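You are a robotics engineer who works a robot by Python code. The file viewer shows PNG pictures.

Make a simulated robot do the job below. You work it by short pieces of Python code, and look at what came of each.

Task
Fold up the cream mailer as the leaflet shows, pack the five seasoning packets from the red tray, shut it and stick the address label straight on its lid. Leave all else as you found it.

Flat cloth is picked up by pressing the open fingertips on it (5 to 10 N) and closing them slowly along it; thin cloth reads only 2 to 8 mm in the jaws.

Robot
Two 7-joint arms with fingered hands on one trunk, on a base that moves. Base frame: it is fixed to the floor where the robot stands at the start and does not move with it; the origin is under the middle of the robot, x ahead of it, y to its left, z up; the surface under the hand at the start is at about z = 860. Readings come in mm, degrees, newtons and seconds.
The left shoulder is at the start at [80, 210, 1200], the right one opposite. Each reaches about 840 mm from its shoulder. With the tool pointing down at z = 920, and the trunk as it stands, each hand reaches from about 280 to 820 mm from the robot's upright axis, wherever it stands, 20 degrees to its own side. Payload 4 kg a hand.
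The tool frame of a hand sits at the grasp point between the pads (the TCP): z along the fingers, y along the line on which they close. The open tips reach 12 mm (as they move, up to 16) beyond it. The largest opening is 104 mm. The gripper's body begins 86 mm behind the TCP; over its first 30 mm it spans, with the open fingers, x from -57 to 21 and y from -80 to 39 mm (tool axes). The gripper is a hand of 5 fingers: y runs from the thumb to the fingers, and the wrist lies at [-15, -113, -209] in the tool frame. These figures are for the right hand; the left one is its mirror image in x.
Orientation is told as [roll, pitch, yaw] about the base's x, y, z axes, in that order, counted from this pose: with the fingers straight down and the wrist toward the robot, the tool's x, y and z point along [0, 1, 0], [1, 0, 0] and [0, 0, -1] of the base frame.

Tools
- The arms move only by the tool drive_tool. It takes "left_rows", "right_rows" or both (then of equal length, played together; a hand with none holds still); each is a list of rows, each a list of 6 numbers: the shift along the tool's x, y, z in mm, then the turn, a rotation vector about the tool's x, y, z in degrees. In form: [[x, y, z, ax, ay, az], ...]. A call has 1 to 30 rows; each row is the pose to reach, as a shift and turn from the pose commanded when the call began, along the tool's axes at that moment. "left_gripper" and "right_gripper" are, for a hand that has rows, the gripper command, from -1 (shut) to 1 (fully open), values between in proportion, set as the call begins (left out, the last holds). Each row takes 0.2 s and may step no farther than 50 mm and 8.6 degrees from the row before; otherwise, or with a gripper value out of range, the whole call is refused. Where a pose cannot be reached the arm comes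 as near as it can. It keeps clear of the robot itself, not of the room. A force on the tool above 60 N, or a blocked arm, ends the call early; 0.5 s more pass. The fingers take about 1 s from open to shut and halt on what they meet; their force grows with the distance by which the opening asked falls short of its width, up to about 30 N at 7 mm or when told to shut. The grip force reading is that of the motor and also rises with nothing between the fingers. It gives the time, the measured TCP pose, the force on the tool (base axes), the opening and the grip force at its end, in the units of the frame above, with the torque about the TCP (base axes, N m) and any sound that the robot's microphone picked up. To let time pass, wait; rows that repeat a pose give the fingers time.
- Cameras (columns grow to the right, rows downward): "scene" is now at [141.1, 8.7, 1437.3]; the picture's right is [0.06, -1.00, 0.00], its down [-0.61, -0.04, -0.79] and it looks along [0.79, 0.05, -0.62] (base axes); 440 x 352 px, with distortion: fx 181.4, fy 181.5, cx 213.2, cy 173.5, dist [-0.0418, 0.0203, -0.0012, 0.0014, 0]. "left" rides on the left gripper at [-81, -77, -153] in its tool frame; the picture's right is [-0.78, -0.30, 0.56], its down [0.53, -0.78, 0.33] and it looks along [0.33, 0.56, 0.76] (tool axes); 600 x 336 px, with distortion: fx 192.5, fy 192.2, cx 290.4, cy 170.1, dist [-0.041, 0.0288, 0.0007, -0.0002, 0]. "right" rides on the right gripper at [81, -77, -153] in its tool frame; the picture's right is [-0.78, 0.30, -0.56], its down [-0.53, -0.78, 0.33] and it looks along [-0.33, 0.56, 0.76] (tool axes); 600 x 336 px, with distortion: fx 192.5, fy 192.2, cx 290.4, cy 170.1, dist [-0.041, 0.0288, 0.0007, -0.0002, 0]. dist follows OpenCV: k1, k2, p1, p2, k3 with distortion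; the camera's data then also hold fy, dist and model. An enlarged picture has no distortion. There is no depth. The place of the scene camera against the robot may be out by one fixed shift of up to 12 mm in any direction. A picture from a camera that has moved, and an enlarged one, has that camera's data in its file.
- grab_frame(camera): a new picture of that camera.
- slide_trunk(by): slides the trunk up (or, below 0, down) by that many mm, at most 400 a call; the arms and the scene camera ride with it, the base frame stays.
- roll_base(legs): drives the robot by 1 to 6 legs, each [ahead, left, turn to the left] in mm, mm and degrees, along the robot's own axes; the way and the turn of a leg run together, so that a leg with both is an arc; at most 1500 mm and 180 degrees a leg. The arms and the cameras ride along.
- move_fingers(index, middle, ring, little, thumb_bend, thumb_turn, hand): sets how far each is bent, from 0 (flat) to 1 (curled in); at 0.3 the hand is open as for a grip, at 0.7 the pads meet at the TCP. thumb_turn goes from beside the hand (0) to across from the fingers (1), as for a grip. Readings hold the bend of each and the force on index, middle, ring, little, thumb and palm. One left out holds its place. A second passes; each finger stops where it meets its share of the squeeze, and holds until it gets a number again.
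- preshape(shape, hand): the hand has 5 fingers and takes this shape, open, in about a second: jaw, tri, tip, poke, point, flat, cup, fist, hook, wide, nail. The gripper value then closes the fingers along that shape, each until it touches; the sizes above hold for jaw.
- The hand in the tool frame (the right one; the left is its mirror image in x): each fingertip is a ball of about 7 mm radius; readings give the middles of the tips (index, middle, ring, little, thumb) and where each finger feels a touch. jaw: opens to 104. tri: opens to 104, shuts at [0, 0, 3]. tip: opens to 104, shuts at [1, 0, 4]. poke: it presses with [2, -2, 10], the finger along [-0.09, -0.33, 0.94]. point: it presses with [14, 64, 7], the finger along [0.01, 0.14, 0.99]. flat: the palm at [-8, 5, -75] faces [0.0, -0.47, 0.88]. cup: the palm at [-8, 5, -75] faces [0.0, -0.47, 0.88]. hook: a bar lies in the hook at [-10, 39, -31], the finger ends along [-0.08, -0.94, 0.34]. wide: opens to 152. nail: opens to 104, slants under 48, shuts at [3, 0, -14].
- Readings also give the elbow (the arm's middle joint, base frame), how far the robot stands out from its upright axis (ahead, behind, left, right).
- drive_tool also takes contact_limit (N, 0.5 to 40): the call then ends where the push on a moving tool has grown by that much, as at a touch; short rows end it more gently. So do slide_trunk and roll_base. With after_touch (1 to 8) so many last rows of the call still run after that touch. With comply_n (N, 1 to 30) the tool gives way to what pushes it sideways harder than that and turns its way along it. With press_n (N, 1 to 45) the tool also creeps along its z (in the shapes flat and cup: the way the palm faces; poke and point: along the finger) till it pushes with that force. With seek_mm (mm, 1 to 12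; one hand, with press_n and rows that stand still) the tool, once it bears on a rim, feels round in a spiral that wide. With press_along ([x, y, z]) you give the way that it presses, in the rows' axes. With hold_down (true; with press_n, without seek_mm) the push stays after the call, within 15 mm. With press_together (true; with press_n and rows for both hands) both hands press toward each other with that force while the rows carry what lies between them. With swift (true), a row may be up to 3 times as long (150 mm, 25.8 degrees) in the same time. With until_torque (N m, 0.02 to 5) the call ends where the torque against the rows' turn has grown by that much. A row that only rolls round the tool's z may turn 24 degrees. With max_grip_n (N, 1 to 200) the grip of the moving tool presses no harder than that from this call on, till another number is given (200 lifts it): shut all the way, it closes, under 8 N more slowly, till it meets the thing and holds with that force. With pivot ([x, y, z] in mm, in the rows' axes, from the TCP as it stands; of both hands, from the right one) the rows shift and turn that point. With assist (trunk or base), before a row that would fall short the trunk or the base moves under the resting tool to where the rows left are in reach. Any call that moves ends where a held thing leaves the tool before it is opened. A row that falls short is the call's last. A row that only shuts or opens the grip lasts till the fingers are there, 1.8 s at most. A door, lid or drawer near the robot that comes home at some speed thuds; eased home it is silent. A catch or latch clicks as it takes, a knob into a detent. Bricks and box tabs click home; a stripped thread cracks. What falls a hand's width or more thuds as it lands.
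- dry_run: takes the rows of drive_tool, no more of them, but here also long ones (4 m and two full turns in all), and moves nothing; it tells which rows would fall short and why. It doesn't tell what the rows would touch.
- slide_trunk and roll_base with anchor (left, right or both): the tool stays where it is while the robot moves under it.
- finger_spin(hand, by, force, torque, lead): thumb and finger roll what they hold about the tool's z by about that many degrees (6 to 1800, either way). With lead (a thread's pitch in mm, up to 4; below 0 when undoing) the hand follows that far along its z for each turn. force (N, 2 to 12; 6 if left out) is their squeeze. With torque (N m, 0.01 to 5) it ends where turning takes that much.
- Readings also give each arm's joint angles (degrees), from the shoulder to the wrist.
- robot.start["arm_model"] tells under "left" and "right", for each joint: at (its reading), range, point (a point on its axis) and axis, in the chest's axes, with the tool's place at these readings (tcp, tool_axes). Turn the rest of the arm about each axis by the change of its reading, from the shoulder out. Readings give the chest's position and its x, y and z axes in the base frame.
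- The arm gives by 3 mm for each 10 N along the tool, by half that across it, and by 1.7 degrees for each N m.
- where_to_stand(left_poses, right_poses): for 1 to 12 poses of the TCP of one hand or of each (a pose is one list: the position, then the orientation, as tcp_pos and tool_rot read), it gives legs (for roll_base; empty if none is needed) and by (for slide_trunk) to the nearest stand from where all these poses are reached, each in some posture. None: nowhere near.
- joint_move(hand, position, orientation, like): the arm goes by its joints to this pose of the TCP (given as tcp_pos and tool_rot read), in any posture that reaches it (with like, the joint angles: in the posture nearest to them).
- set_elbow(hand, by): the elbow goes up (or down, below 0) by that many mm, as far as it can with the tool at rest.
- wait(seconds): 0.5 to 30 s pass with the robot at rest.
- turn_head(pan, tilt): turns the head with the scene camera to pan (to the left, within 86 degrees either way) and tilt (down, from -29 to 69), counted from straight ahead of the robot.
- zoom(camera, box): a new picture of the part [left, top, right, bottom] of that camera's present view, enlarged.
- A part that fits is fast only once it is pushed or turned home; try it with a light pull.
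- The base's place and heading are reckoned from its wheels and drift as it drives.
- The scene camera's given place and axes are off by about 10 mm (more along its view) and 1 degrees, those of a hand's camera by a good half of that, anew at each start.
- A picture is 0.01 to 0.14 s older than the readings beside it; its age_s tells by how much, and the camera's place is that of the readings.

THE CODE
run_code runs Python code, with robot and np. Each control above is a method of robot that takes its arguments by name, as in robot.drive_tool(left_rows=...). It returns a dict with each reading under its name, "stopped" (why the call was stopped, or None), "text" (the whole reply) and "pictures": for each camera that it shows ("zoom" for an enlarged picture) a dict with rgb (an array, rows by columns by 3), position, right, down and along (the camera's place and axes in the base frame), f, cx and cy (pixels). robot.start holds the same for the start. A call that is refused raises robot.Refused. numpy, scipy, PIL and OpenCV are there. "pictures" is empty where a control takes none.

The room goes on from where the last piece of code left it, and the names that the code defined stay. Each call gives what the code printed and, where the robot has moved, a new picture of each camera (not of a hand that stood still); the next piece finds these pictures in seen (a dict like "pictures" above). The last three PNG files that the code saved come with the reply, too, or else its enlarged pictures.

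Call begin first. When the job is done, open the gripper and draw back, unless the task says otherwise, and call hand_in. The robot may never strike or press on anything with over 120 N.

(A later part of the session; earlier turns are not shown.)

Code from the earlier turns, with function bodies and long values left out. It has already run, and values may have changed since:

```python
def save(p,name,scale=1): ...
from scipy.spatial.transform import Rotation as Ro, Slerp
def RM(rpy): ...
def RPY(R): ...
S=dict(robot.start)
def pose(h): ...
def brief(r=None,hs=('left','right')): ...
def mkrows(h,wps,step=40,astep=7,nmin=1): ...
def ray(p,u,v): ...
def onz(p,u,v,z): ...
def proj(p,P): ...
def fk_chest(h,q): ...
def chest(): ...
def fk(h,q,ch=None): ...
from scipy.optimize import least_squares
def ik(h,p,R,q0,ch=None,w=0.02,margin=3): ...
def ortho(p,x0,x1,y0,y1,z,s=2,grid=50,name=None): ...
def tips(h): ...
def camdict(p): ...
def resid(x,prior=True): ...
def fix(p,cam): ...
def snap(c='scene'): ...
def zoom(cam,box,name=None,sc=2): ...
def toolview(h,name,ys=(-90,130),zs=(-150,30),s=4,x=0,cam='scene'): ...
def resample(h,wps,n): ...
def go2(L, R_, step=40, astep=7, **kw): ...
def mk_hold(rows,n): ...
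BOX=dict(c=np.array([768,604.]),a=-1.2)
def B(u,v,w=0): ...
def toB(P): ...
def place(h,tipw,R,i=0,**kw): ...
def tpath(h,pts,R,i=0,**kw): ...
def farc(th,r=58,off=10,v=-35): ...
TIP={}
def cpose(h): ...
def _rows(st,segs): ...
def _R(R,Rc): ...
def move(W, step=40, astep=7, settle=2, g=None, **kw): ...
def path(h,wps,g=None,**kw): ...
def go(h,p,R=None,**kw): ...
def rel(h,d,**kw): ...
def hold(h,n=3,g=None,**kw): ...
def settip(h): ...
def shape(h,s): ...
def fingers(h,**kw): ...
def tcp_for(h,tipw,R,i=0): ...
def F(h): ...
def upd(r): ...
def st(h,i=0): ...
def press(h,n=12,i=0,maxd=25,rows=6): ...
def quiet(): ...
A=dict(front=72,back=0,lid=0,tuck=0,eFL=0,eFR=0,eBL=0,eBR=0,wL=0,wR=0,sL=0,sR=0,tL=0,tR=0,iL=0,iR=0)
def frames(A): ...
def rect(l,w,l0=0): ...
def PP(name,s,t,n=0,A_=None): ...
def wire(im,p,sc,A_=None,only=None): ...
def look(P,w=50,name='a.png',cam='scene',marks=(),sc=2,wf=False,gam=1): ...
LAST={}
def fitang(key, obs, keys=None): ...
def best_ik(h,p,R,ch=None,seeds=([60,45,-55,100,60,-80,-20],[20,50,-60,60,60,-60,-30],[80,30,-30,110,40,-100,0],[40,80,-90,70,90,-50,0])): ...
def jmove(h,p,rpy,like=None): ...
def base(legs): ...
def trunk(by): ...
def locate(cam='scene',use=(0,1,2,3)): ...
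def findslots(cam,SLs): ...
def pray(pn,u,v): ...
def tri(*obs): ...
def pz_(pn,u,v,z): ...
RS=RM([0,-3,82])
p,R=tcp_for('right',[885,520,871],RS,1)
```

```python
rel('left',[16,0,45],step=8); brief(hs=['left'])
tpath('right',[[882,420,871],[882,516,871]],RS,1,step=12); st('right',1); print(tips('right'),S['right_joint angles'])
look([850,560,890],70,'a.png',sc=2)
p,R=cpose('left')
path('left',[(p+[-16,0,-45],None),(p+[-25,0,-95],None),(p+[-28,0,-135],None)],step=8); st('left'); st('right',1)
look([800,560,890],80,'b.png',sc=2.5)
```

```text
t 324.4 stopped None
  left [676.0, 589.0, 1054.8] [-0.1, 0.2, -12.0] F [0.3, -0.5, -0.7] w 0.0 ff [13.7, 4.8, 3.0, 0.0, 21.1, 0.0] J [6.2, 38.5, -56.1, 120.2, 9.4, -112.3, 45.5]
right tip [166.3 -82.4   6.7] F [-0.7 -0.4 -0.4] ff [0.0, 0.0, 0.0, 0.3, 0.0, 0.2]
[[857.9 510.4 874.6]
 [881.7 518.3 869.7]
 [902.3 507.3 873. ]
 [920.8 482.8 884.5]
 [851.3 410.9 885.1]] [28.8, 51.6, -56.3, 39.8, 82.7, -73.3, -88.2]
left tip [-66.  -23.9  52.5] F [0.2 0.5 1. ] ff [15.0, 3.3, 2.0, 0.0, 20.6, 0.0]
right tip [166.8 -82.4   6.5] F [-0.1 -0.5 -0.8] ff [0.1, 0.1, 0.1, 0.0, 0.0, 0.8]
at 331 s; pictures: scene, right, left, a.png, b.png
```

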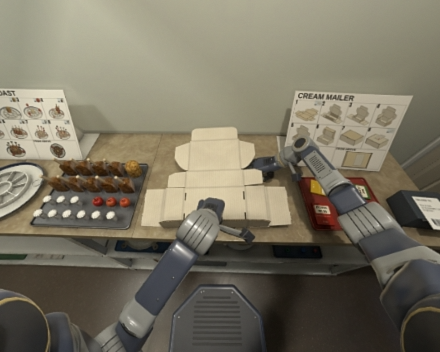

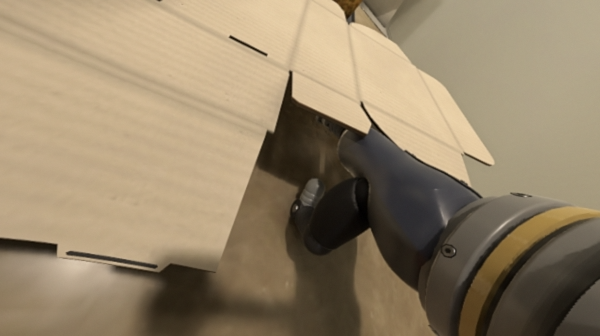

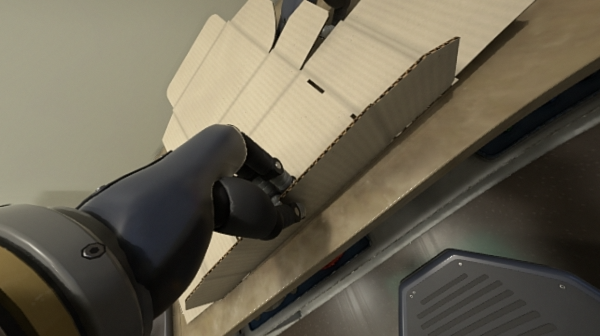

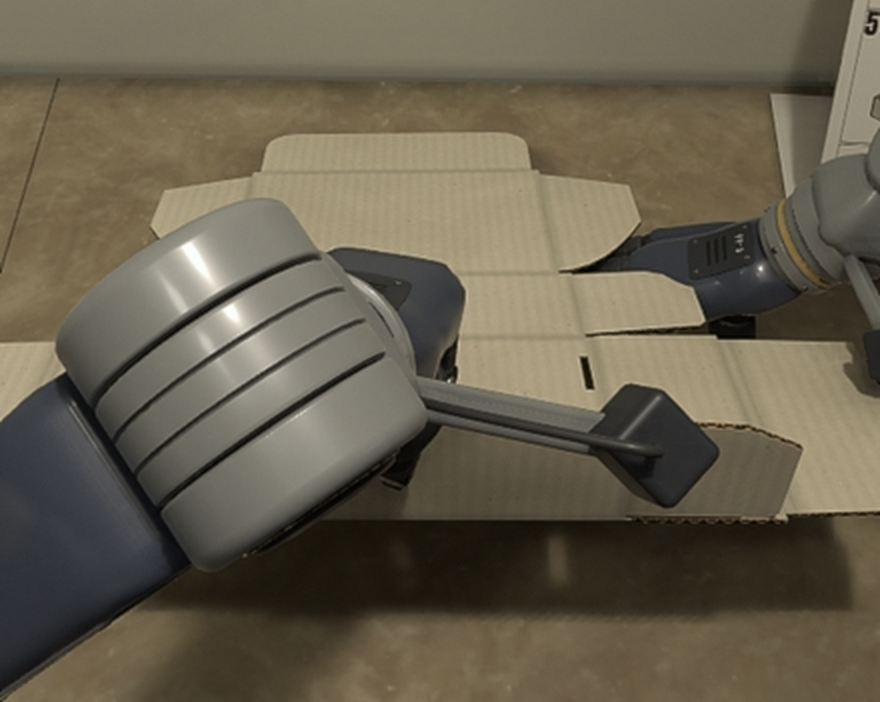

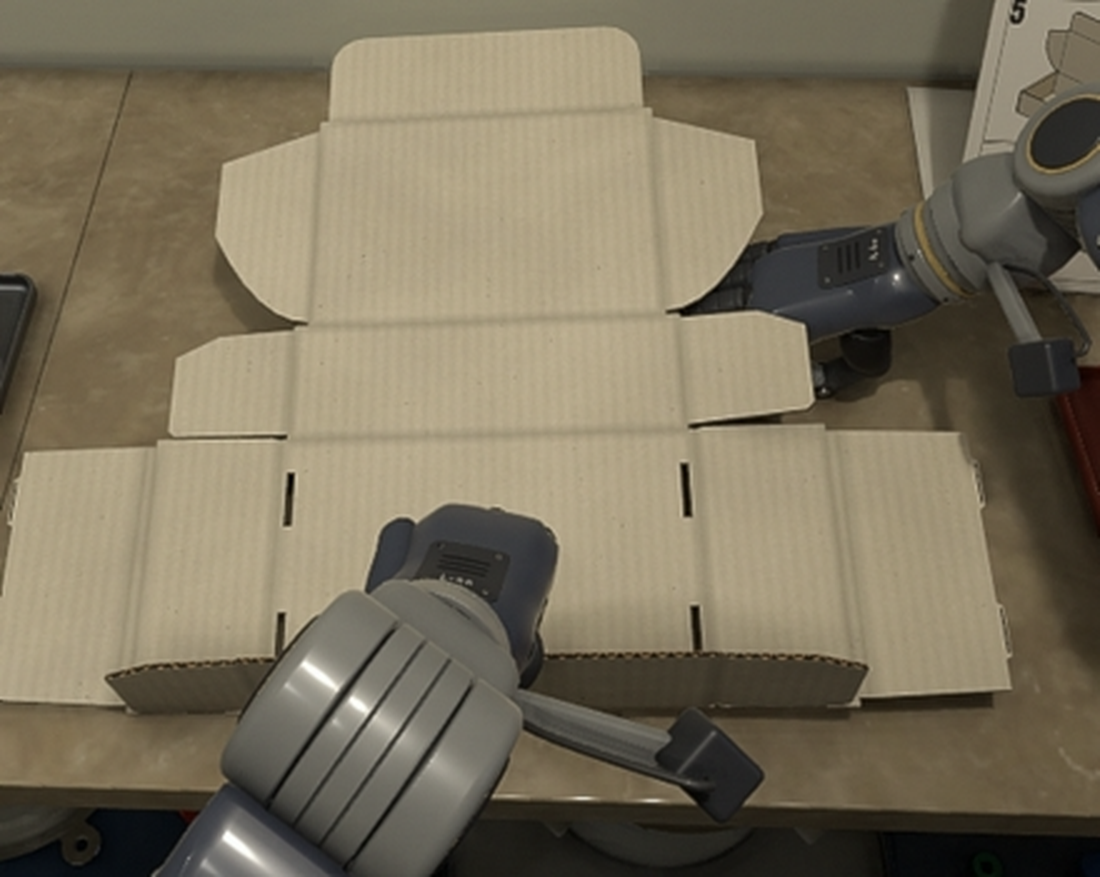

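```python
rel('left',[0,0,-6],step=3); st('left')
hold('left',6,g=-0.65); st('left'); print(S['left_width'])
look([800,560,890],80,'b.png',sc=2.5)
```

```text
left tip [-68.5 -24.1  45.2] F [0.  0.1 1.3] ff [14.6, 3.6, 2.2, 0.0, 20.6, 0.1]
left tip [-55.8 -25.4  44. ] F [-0.1  0.   0.2] ff [0.0, 0.0, 0.0, 0.0, 0.5, 0.1]
17.4
at 335 s; pictures: scene, left, b.png
```

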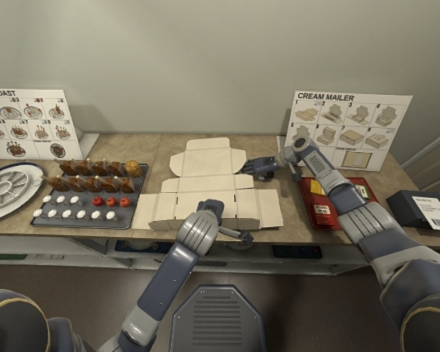

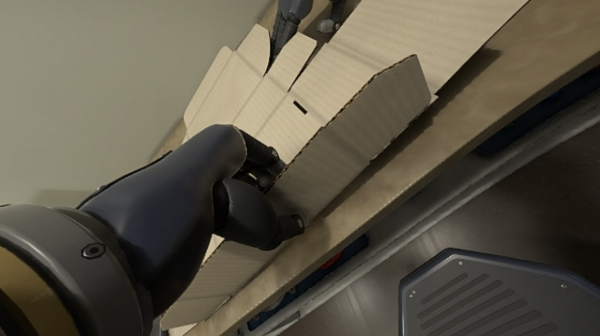

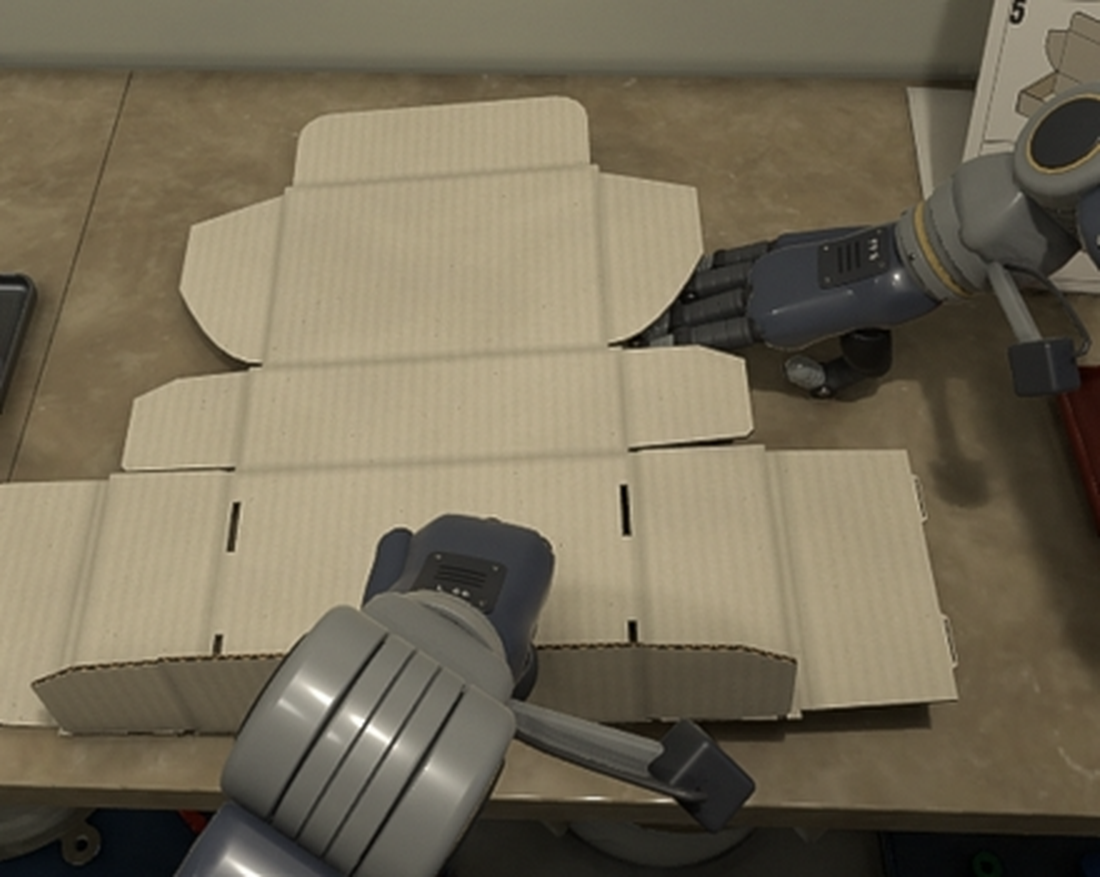

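```python
hold('left',4,g=0.0)
p,R=cpose('left')
path('left',[(p+[0,0,12],[0,0,-3]),([648,545,p[2]+12],[0,0,-2])],step=15); st('left')
look([720,870,870],45,'a.png',sc=2); look([780,600,890],90,'b.png',sc=2.5)
```

```text
left tip [-33.7 -68.2  60.8] F [ 0.  -0.3 -0.2] ff [0.1, 0.0, 0.0, 0.0, 0.1, 0.0]
at 339 s; pictures: scene, left, a.png, b.png
```

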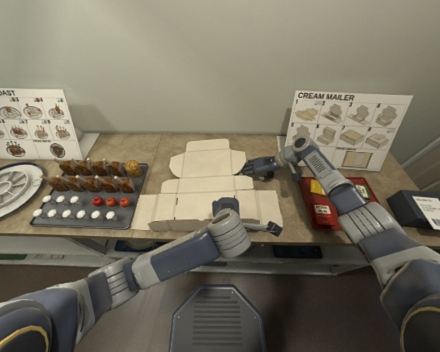

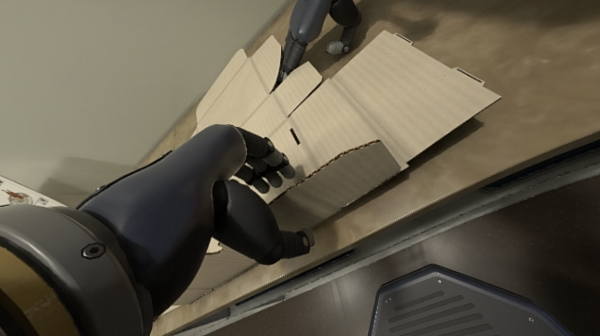

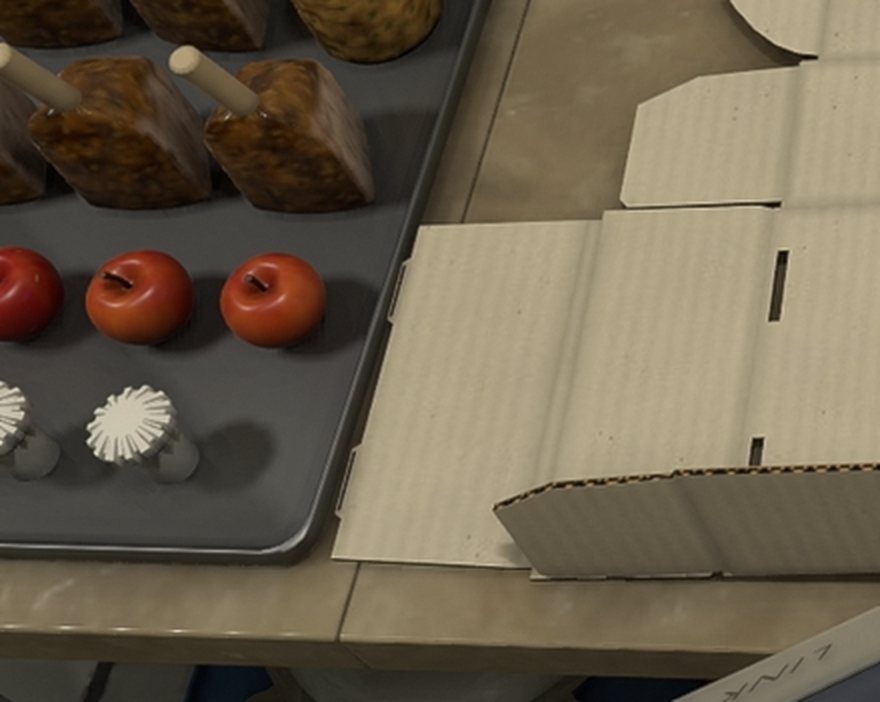

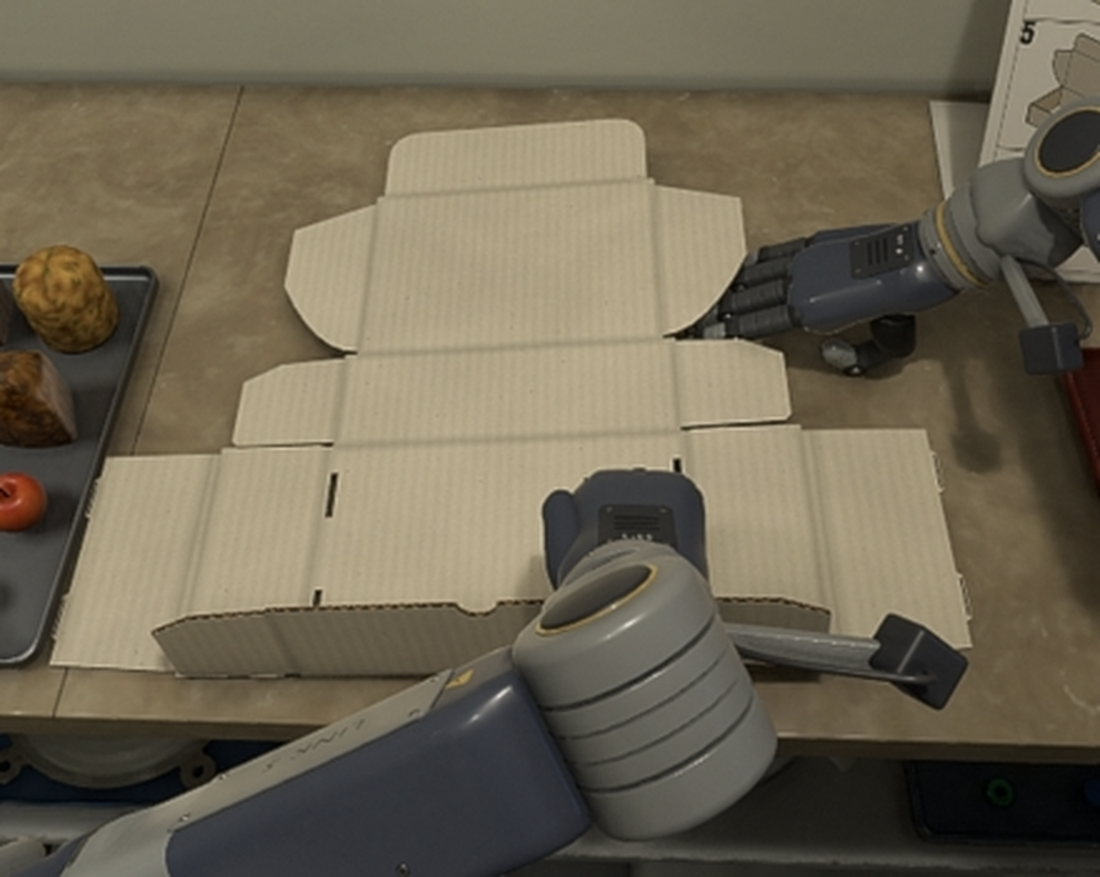

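```python
settip('left'); print(TIP['left'])
RH=RM([0,5,0])
tpath('left',[[683,553,900]],RH,1,step=10); st('left',1)
rel('left',[0,0,-22],step=5); st('left',1)
press('left',25,1,rows=8); print(tips('left'),S['left_fingertips'])
BOX.update(c=np.array([717.,632]),a=0.5); locate(); st('right',1)
A.update(back=15); look([780,600,890],90,'b.png',sc=2.5,wf=True)
```

```text
[[ -6.7  32.9   3.8]
 [ 11.2  33.2   4.6]
 [ 26.1  31.8   0.5]
 [ 43.3  34.8 -12.1]
 [  1.4 -34.2   2.9]]
left tip [-32.6 -53.7  37.1] F [-0.1 -0.1 -0.4] ff [0.0, 0.0, 0.0, 0.0, 0.0, 0.1]
left tip [-33.3 -53.9  14.8] F [ 0.3 -0.   2. ] ff [0.0, 0.1, 0.1, 0.0, 0.0, 0.0]
press left [-31.5 -52.1   8.1] [-1.2  2.2 18.1] [20.5, 4.1, 0.0, 0.0, 0.0, 0.0] None
[[684.4 536.4 870.4]
 [684.9 553.7 871.1]
 [685.2 568.4 873.3]
 [688.7 585.7 885.5]
 [619.3 543.3 874.4]] [[-5.8, 31.0, 3.7], [11.5, 31.5, 2.8], [26.1, 31.8, 0.5], [43.3, 34.8, -12.1], [1.4, -34.2, 2.9]]
scene [(0, array([734.7, 746.6]))]
BOX [696.3 636. ] 0.5 res 0.0
right tip [ 183.2 -122.2    2.8] F [-0.  -1.3 -2.3] ff [0.4, 3.3, 0.1, 0.0, 0.1, 0.0]
at 346 s; pictures: scene, left, b.png
```

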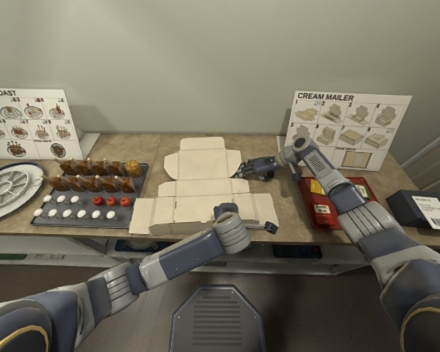

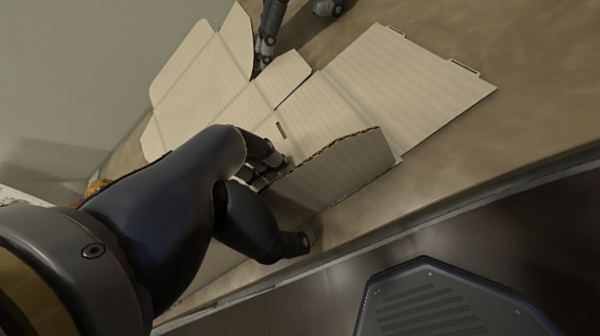

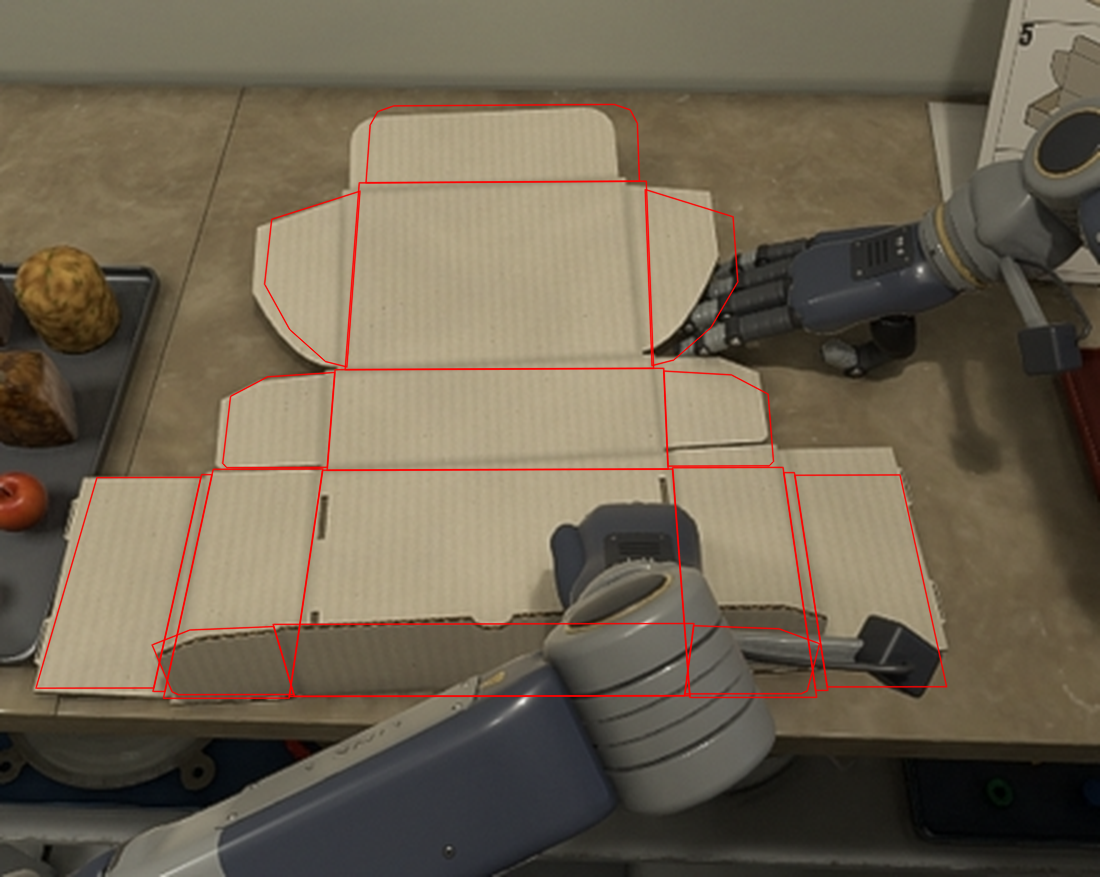

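```python
def fitbox(obs,keys=()):
    keys=list(keys)
    def f(z):
        BOX['c']=z[:2].copy(); BOX['a']=z[2]; r=[]
        for pn,pan,s,t,u,v in obs:
            p=LAST[pn]; r+=list((proj(p,PP(pan,s,t,1.5,dict(zip(keys,z[3:]))))[0]+.5)*p['sc']-.5-[u,v])
        return r
    s=least_squares(f,np.r_[BOX['c'],BOX['a'],[A[k] for k in keys]]); e=np.array(f(s.x)); A.update(dict(zip(keys,[round(float(v),1) for v in s.x[3:]]))); print('BOX',BOX['c'],round(BOX['a'],2),{k:A[k] for k in keys},'res',e)
fitbox([('b','iR',69,70,891,448),('b','iR',69,-70,946,648),('b','base',39.4,110.3,323,517),('b','sR',73,76,778,447),('b','back',71,-106,644,351),('b','back',71,106,337,369)],['back'])
print(toB(tips('right')),toB(tips('left')))
look([720,870,870],45,'a.png',sc=2,wf=True)
```

```text
BOX [702.5 634.1] 3.59 {'back': 15.8} res [-0.1 -1.5  2.3  2.6  0.4 -0.3 -1.8 -2.5 -0.1  1.8 -1.  -1.3]
[[ 145.6 -128.8   14.9]
 [ 170.2 -129.6    2.8]
 [ 190.3 -139.3    9.7]
 [ 206.6 -166.2   21.3]
 [ 133.4 -232.    22.2]] [[-24.2 -96.3   7.4]
 [-22.6 -79.1   8.1]
 [-21.4 -64.5  10.3]
 [-16.8 -47.4  22.5]
 [-88.7 -85.4  11.4]]
at 346 s; pictures: a.png
```

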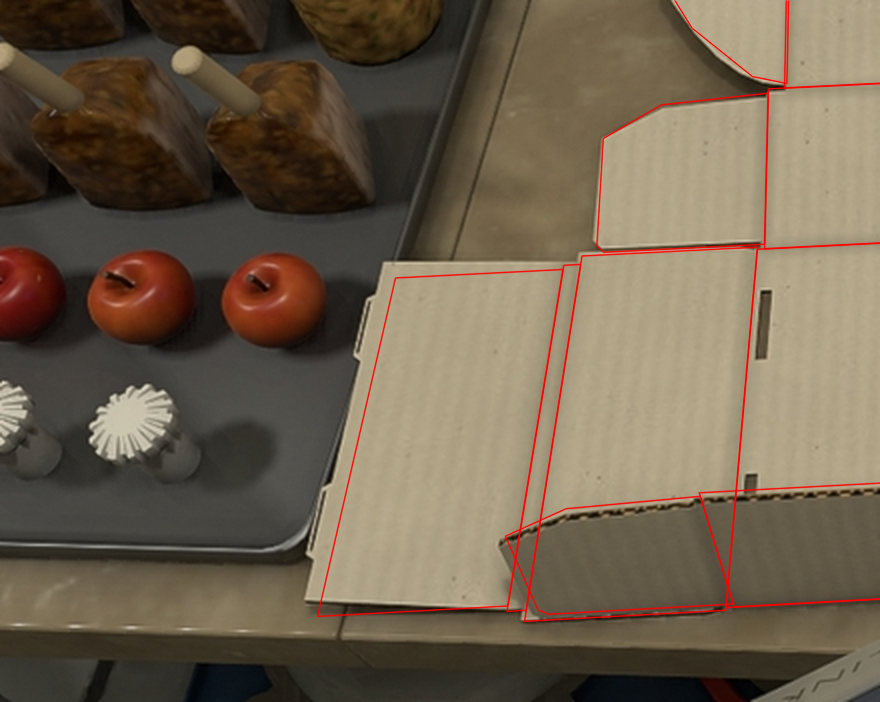

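```python
def RB(rpy,pre=None):
    M=Ro.from_euler('z',BOX['a'],degrees=True).as_matrix()
    if pre is not None: M=M@Ro.from_euler(pre[0],pre[1],degrees=True).as_matrix()
    return M@RM(rpy)
def barc(th,r,v,off=10):
    t=np.radians(th); return B(75+r*np.cos(t)+off*np.sin(t),v,-1.5+r*np.sin(t)-off*np.cos(t))
def dry(h,wps):
    t=robot.dry_run(**{h+'_rows':_rows(cpose(h),[(p,_R(R,None)) for p,R in wps])})['text']; print(t.split('\n')[0] if t.startswith('every') else t)
W1=[tcp_for('right',barc(th,r,v,off),RB([0,-tau,yw],('y',-rho)),1) for th,r,v,off,tau,yw,rho in[(20,98,-128,16,8,79,12),(30,100,-126,12,14,80,24),(40,100,-124,10,20,82,35)]]
W2=[tcp_for('right',barc(44,100,-85),RB([0,-20,84],('y',-35)),1)]
W3=[tcp_for('right',barc(th,80,-90),RB([0,-20,86],('y',-rho)),0) for th,rho in[(60,35),(75,35),(90,35),(105,35),(120,38),(132,40)]]
dry('right',W1+W2+W3)
path('right',W1,step=8,astep=4); st('right',1); st('left',1); print(toB(tips('right')))
A['back']=40; look([780,560,920],80,'a.png',sc=2.5,wf=['base','back','lid'])
```

```text
every row is in reach
right tip [ 159.8 -124.3   54.9] F [ 1.9 -2.5 -2.2] ff [0.1, 0.1, 3.6, 0.0, 0.0, 0.0]
left tip [-21.3 -83.    8.8] F [-4.1  2.9 24.9] ff [17.1, 7.9, 0.0, 0.1, 0.0, 0.0]
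[[ 138.2 -131.    42.7]
 [ 159.8 -124.3   54.9]
 [ 172.7 -136.    72.1]
 [ 186.6 -164.4   81.4]
 [ 142.6 -230.9   23.7]]
at 350 s; pictures: scene, right, a.png
```

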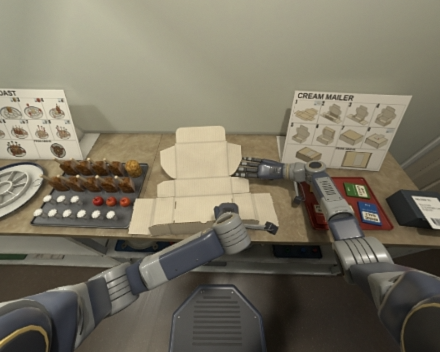

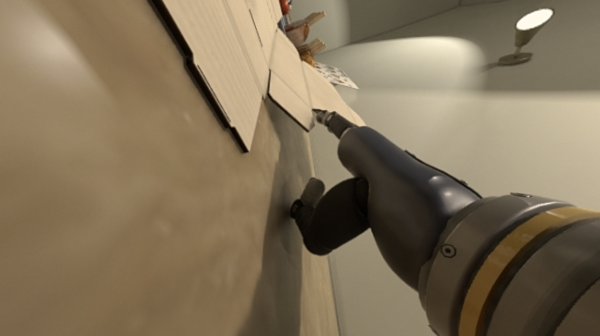

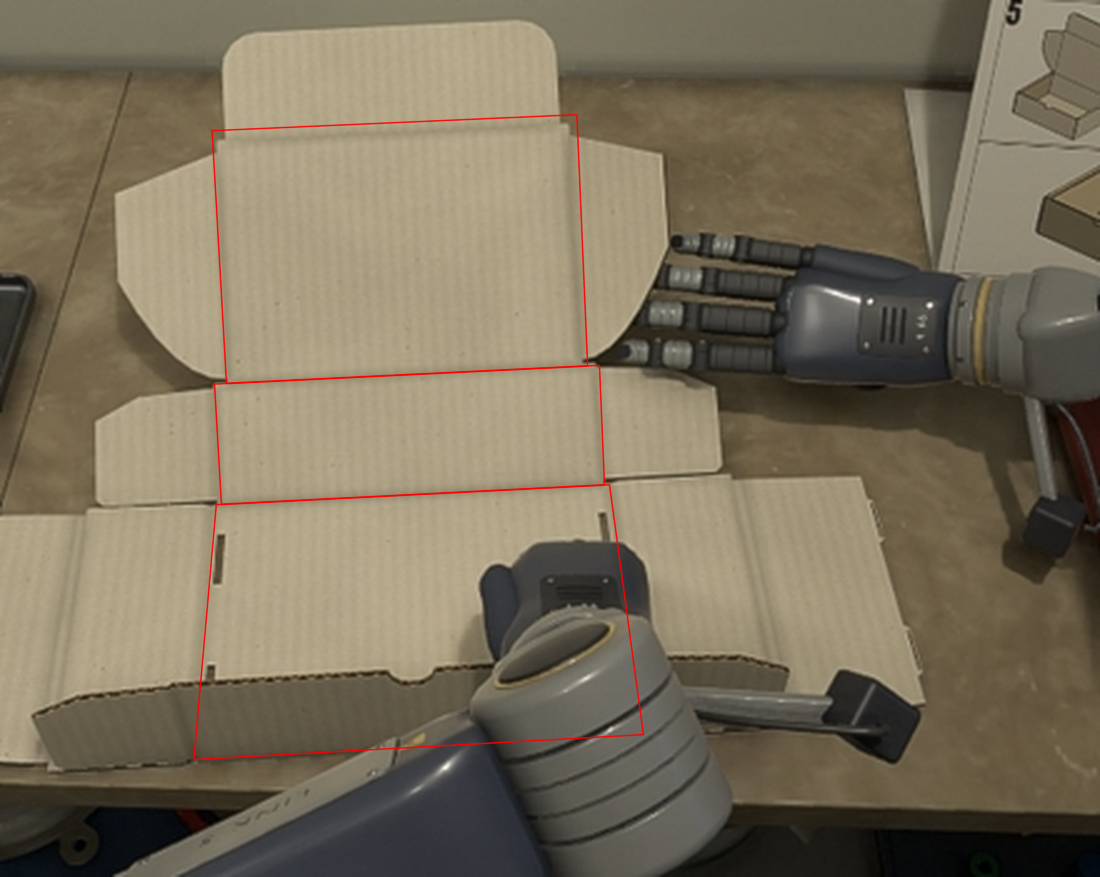

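```python
fingers('right',index=0.05); upd(robot.wait(seconds=.5)); print(S['right_fingertips']); 
TIP['right']=np.array([S['right_fingertips'][0],[-10.8,106.6,-19.8],[-32.6,98.6,-23.6],[-53.6,76.1,-36.1],[5.2,-2.9,-41.0]])
W2=[tcp_for('right',barc(41,100,-80),RB([0,-22,85],('y',-38)),1)]
path('right',W2,step=5,astep=3); st('right',1); st('left',1); print(toB(tips('right')))
A['back']=45; look([780,560,920],80,'a.png',sc=2.5,wf=['base','back','lid'])
```

```text
[[10.4, 91.4, -19.2], [-9.2, 106.6, -20.0], [-32.8, 101.9, -28.9], [-53.7, 75.8, -36.3], [5.2, -2.9, -41.0]]
right tip [159.7 -82.5  54.5] F [ 1.8 -1.8 -2.1] ff [0.0, 3.2, 0.0, 0.0, 0.0, 0.0]
left tip [-21.  -79.9   7.5] F [-4.4  6.1 25.2] ff [17.8, 7.5, 0.0, 0.0, 0.0, 0.1]
[[ 143.2  -92.9   39.4]
 [ 159.7  -82.5   54.5]
 [ 172.5  -92.4   70.4]
 [ 185.8 -119.5   85.5]
 [ 149.2 -188.7   25.9]]
at 355 s; pictures: scene, right, a.png
```

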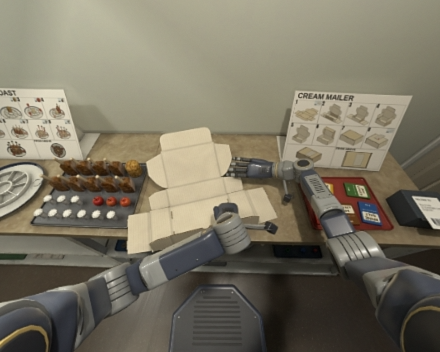

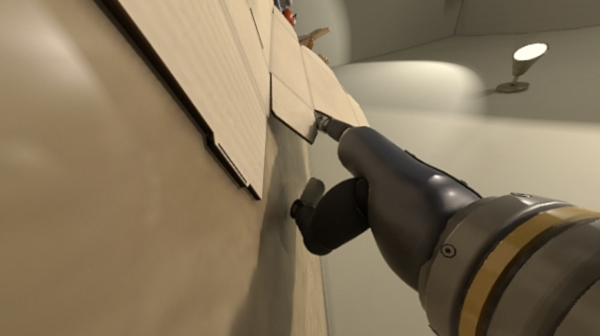

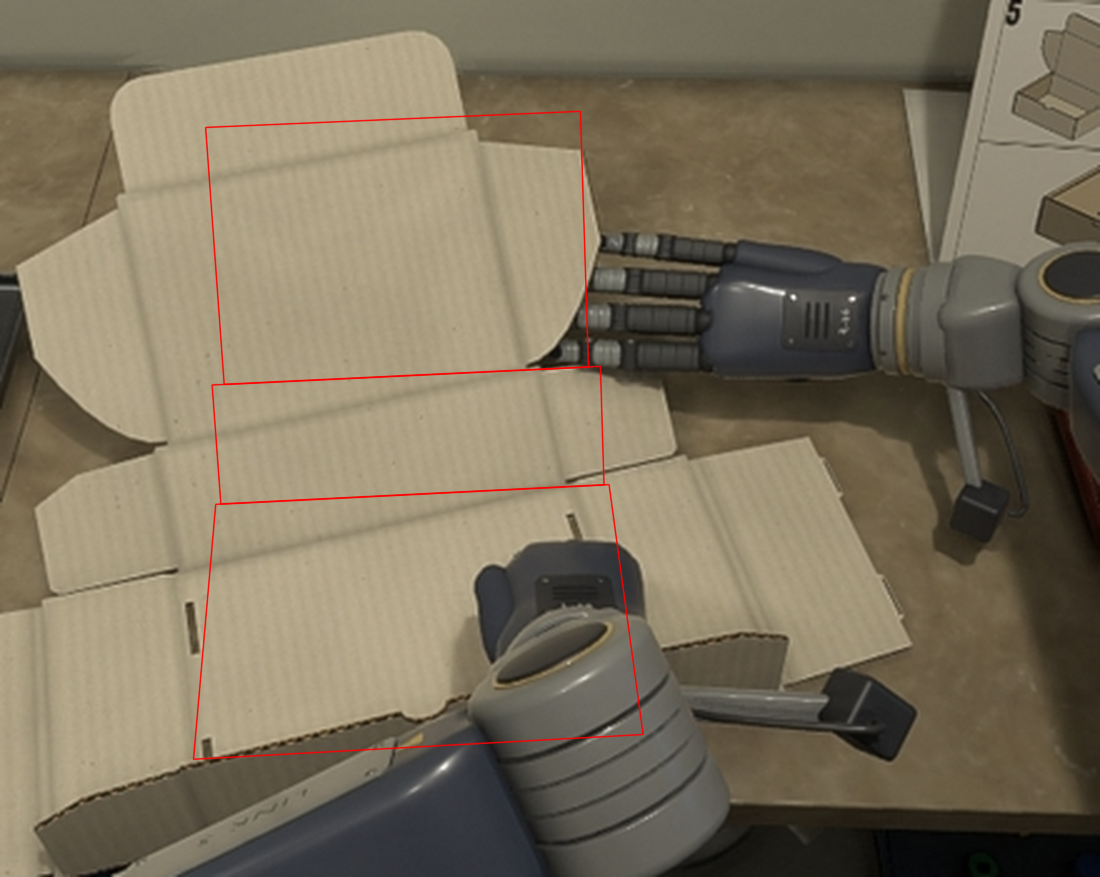

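```python
BOX['a']=13
fitbox([('a','iR',69,70,808,437),('a','iR',69,-70,911,646),('a','base',39.4,110.3,192,628),('a','sR',73,76,685,455),('a','back',71,-106,528,367),('a','back',71,106,165,443),('a','lid',147,106,118,196),('a','lid',147,-106,476,129)],['back','lid'])
print(toB(tips('right')),toB(tips('left')))
look([700,870,870],55,'b.png',sc=2)
```

```text
BOX [683.  639.8] 14.79 {'back': 36.7, 'lid': -4.7} res [-1.5 -1.4  0.4  1.  -0.3 -2.6 -0.4 -0.8  0.3  2.3  2.3  2.6 -0.2 -1.3 -0.8  0.8]
[[ 139.8 -129.5   39.4]
 [ 158.1 -122.5   54.5]
 [ 168.7 -134.6   70.4]
 [ 176.5 -163.8   85.5]
 [ 127.1 -224.6   25.9]] [[ -21.7 -101.6    8.2]
 [ -18.7  -84.8    7.5]
 [ -15.9  -69.3   10.9]
 [  -8.1  -53.5   23.2]
 [ -85.9  -77.1   11.9]]
at 355 s; pictures: b.png
```

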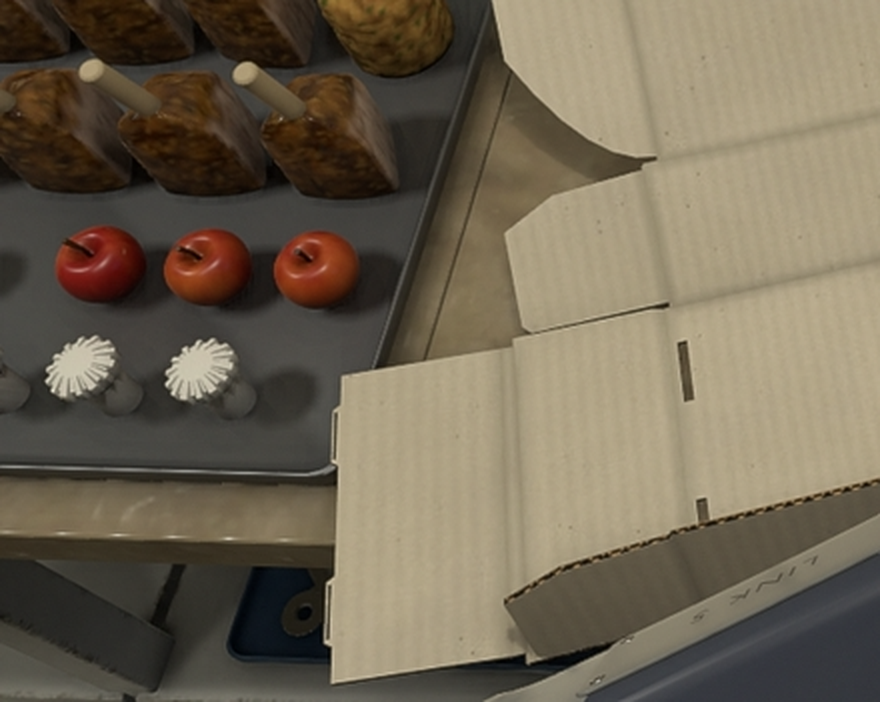

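```python
W=[tcp_for('right',barc(th,100,-121,10),RB([0,-22,yw],('y',-rho)),1) for th,yw,rho in[(48,76,41),(58,78,45),(70,80,50)]]
dry('right',W); path('right',W,step=8,astep=4); st('right',1); st('left',1); print(toB(tips('right')),S['right_joint angles'])
A['back']=68; look([750,600,950],90,'a.png',sc=2.5,wf=['base','back','lid'])
```

```text
every row is in reach
right tip [ 109.2 -119.    93. ] F [ 3.1 -1.6 -1.2] ff [0.1, 3.6, 0.0, 0.0, 0.0, 0.1]
left tip [-18.  -83.4   8.6] F [-2.5  5.  24.7] ff [10.8, 14.2, 0.0, 0.0, 0.1, 0.0]
[[ 108.3 -131.9   68. ]
 [ 109.2 -119.    93. ]
 [ 130.9 -135.7  104.7]
 [ 138.9 -163.9  119.9]
 [ 111.5 -227.    49.5]] [31.0, 37.6, -39.4, 42.5, 104.4, -75.6, -153.4]
at 357 s; pictures: scene, right, a.png
```

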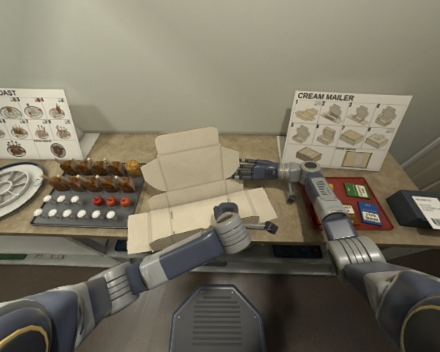

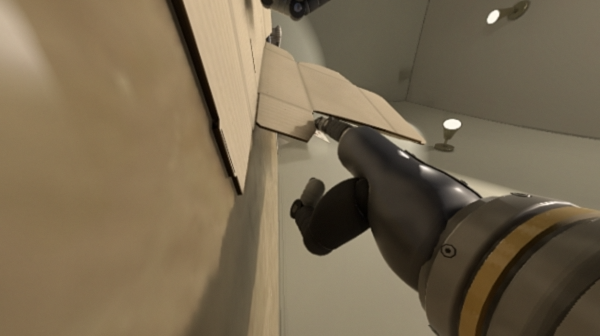

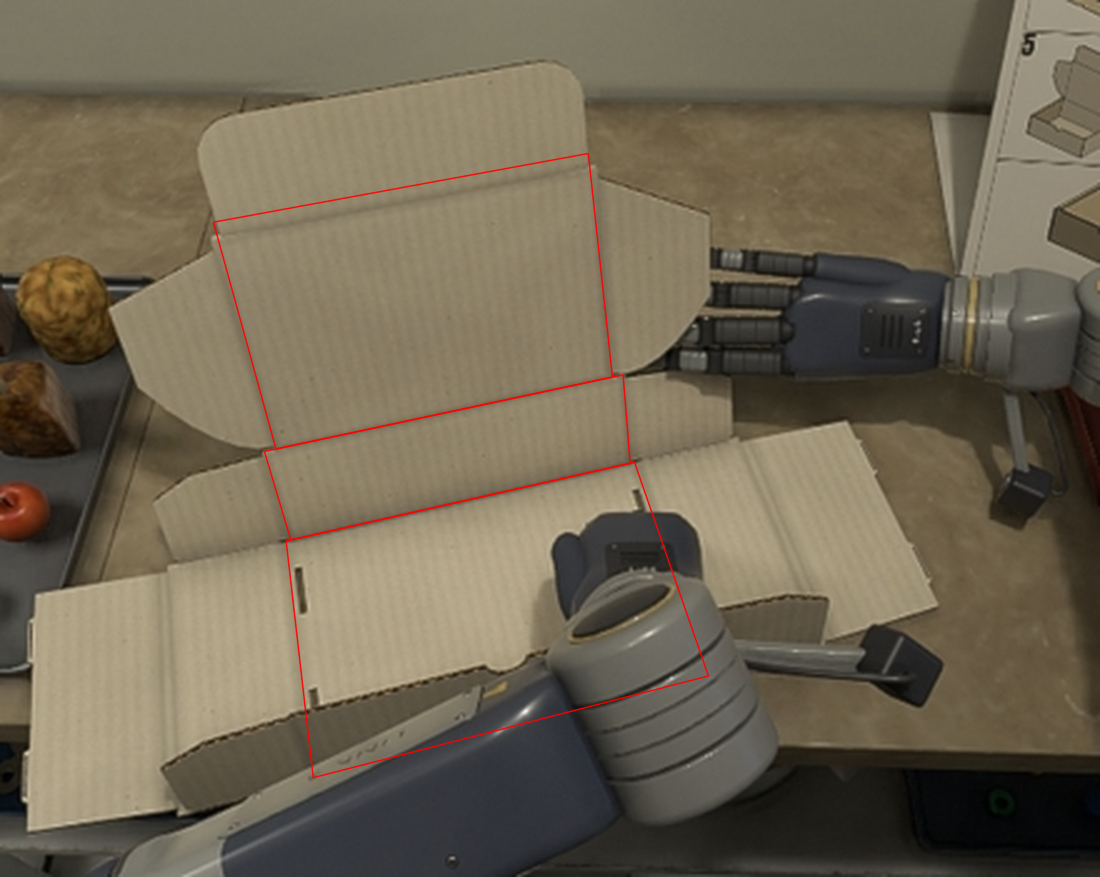

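```python
fingers('right',index=0.15)
W=[tcp_for('right',barc(th,100,-119,10),RB([0,-22,yw],('y',-rho)),1) for th,yw,rho in[(82,80,52),(94,80,54),(105,80,55)]]
dry('right',W); path('right',W,step=8,astep=4); st('right',1); st('left',1); print(toB(tips('right')),S['right_joint angles'])
A['back']=103;A['lid']=0; look([720,600,980],100,'a.png',sc=2.5,wf=['base','back','lid'])
```

```text
every row is in reach
right tip [  68.8 -122.1   97.4] F [ 5.7 -1.4  1.8] ff [8.0, 1.6, 0.0, 0.0, 0.0, 0.1]
left tip [-17.  -84.2   7.1] F [ 0.2  2.  24.4] ff [10.5, 14.7, 0.1, 0.0, 0.0, 0.0]
[[  68.1 -137.2   56.9]
 [  68.8 -122.1   97.4]
 [  77.8 -135.5  107.5]
 [  85.  -164.1  121.1]
 [  63.3 -226.4   48.1]] [42.2, 27.8, -42.3, 55.6, 101.0, -78.5, -155.0]
at 362 s; pictures: scene, right, a.png
```

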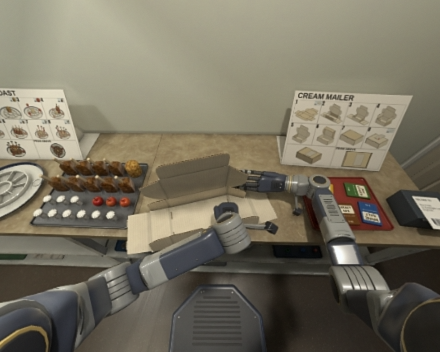

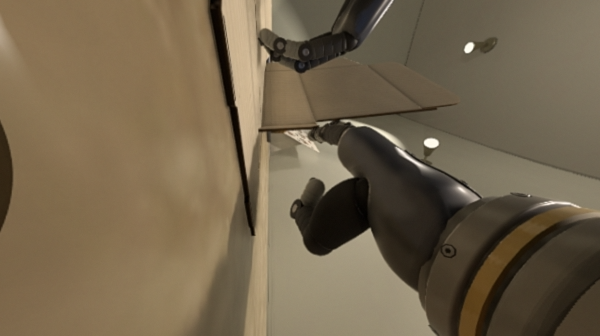

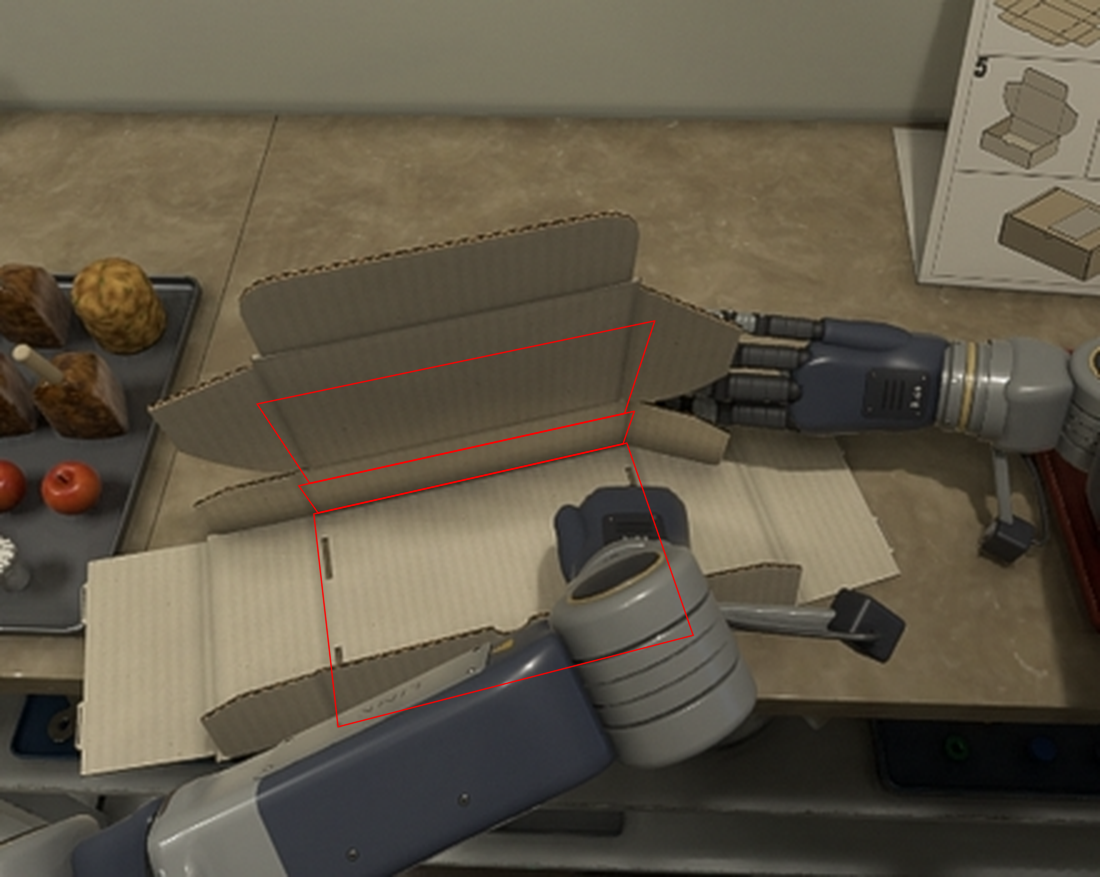

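```python
fingers('right',index=0.7); upd(robot.wait(seconds=1.5)); print(S['right_fingertips']); st('right',1)
TIP['right']=np.array([S['right_fingertips'][0],[-10.8,106.6,-19.8],[-32.6,98.6,-23.6],[-53.6,76.1,-36.1],[5.2,-2.9,-41.0]])
W=[tcp_for('right',barc(th,98,-117,10),RB([0,-20,yw],('y',-rho)),1) for th,yw,rho in[(112,81,55),(120,82,55)]]
dry('right',W); path('right',W,step=8,astep=4); st('right',1); st('left',1); print(toB(tips('right')),S['right_joint angles'])
A['back']=117; look([700,600,980],100,'a.png',sc=2.5,wf=['base','back','lid']); look(B(50,-100,80),130,'b.png',cam='right',wf=['base','back','lid'])
```

```text
[[6.1, 6.6, 3.5], [-3.9, 101.1, -13.7], [-32.5, 98.6, -23.5], [-53.7, 75.8, -36.3], [5.2, -2.9, -41.0]]
right tip [  65.8 -121.6   78.7] F [ 2.1 -0.8  0.4] ff [0.0, 1.7, 0.0, 0.0, 0.0, 0.0]
every row is in reach
right tip [  44.9 -121.2   91.1] F [ 6.  -1.8  1.7] ff [0.0, 5.1, 0.0, 0.0, 0.1, 0.0]
left tip [-17.8 -86.5   9.2] F [-0.5  1.8 26.5] ff [12.2, 12.1, 0.1, 0.0, 0.0, 0.0]
[[  67.8 -201.8   35.4]
 [  44.9 -121.2   91.1]
 [  50.9 -131.4  109.2]
 [  57.1 -160.3  125.5]
 [  34.6 -225.6   55.4]] [49.4, 21.7, -43.5, 65.9, 93.8, -80.6, -151.4]
at 367 s; pictures: scene, right, a.png, b.png
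```

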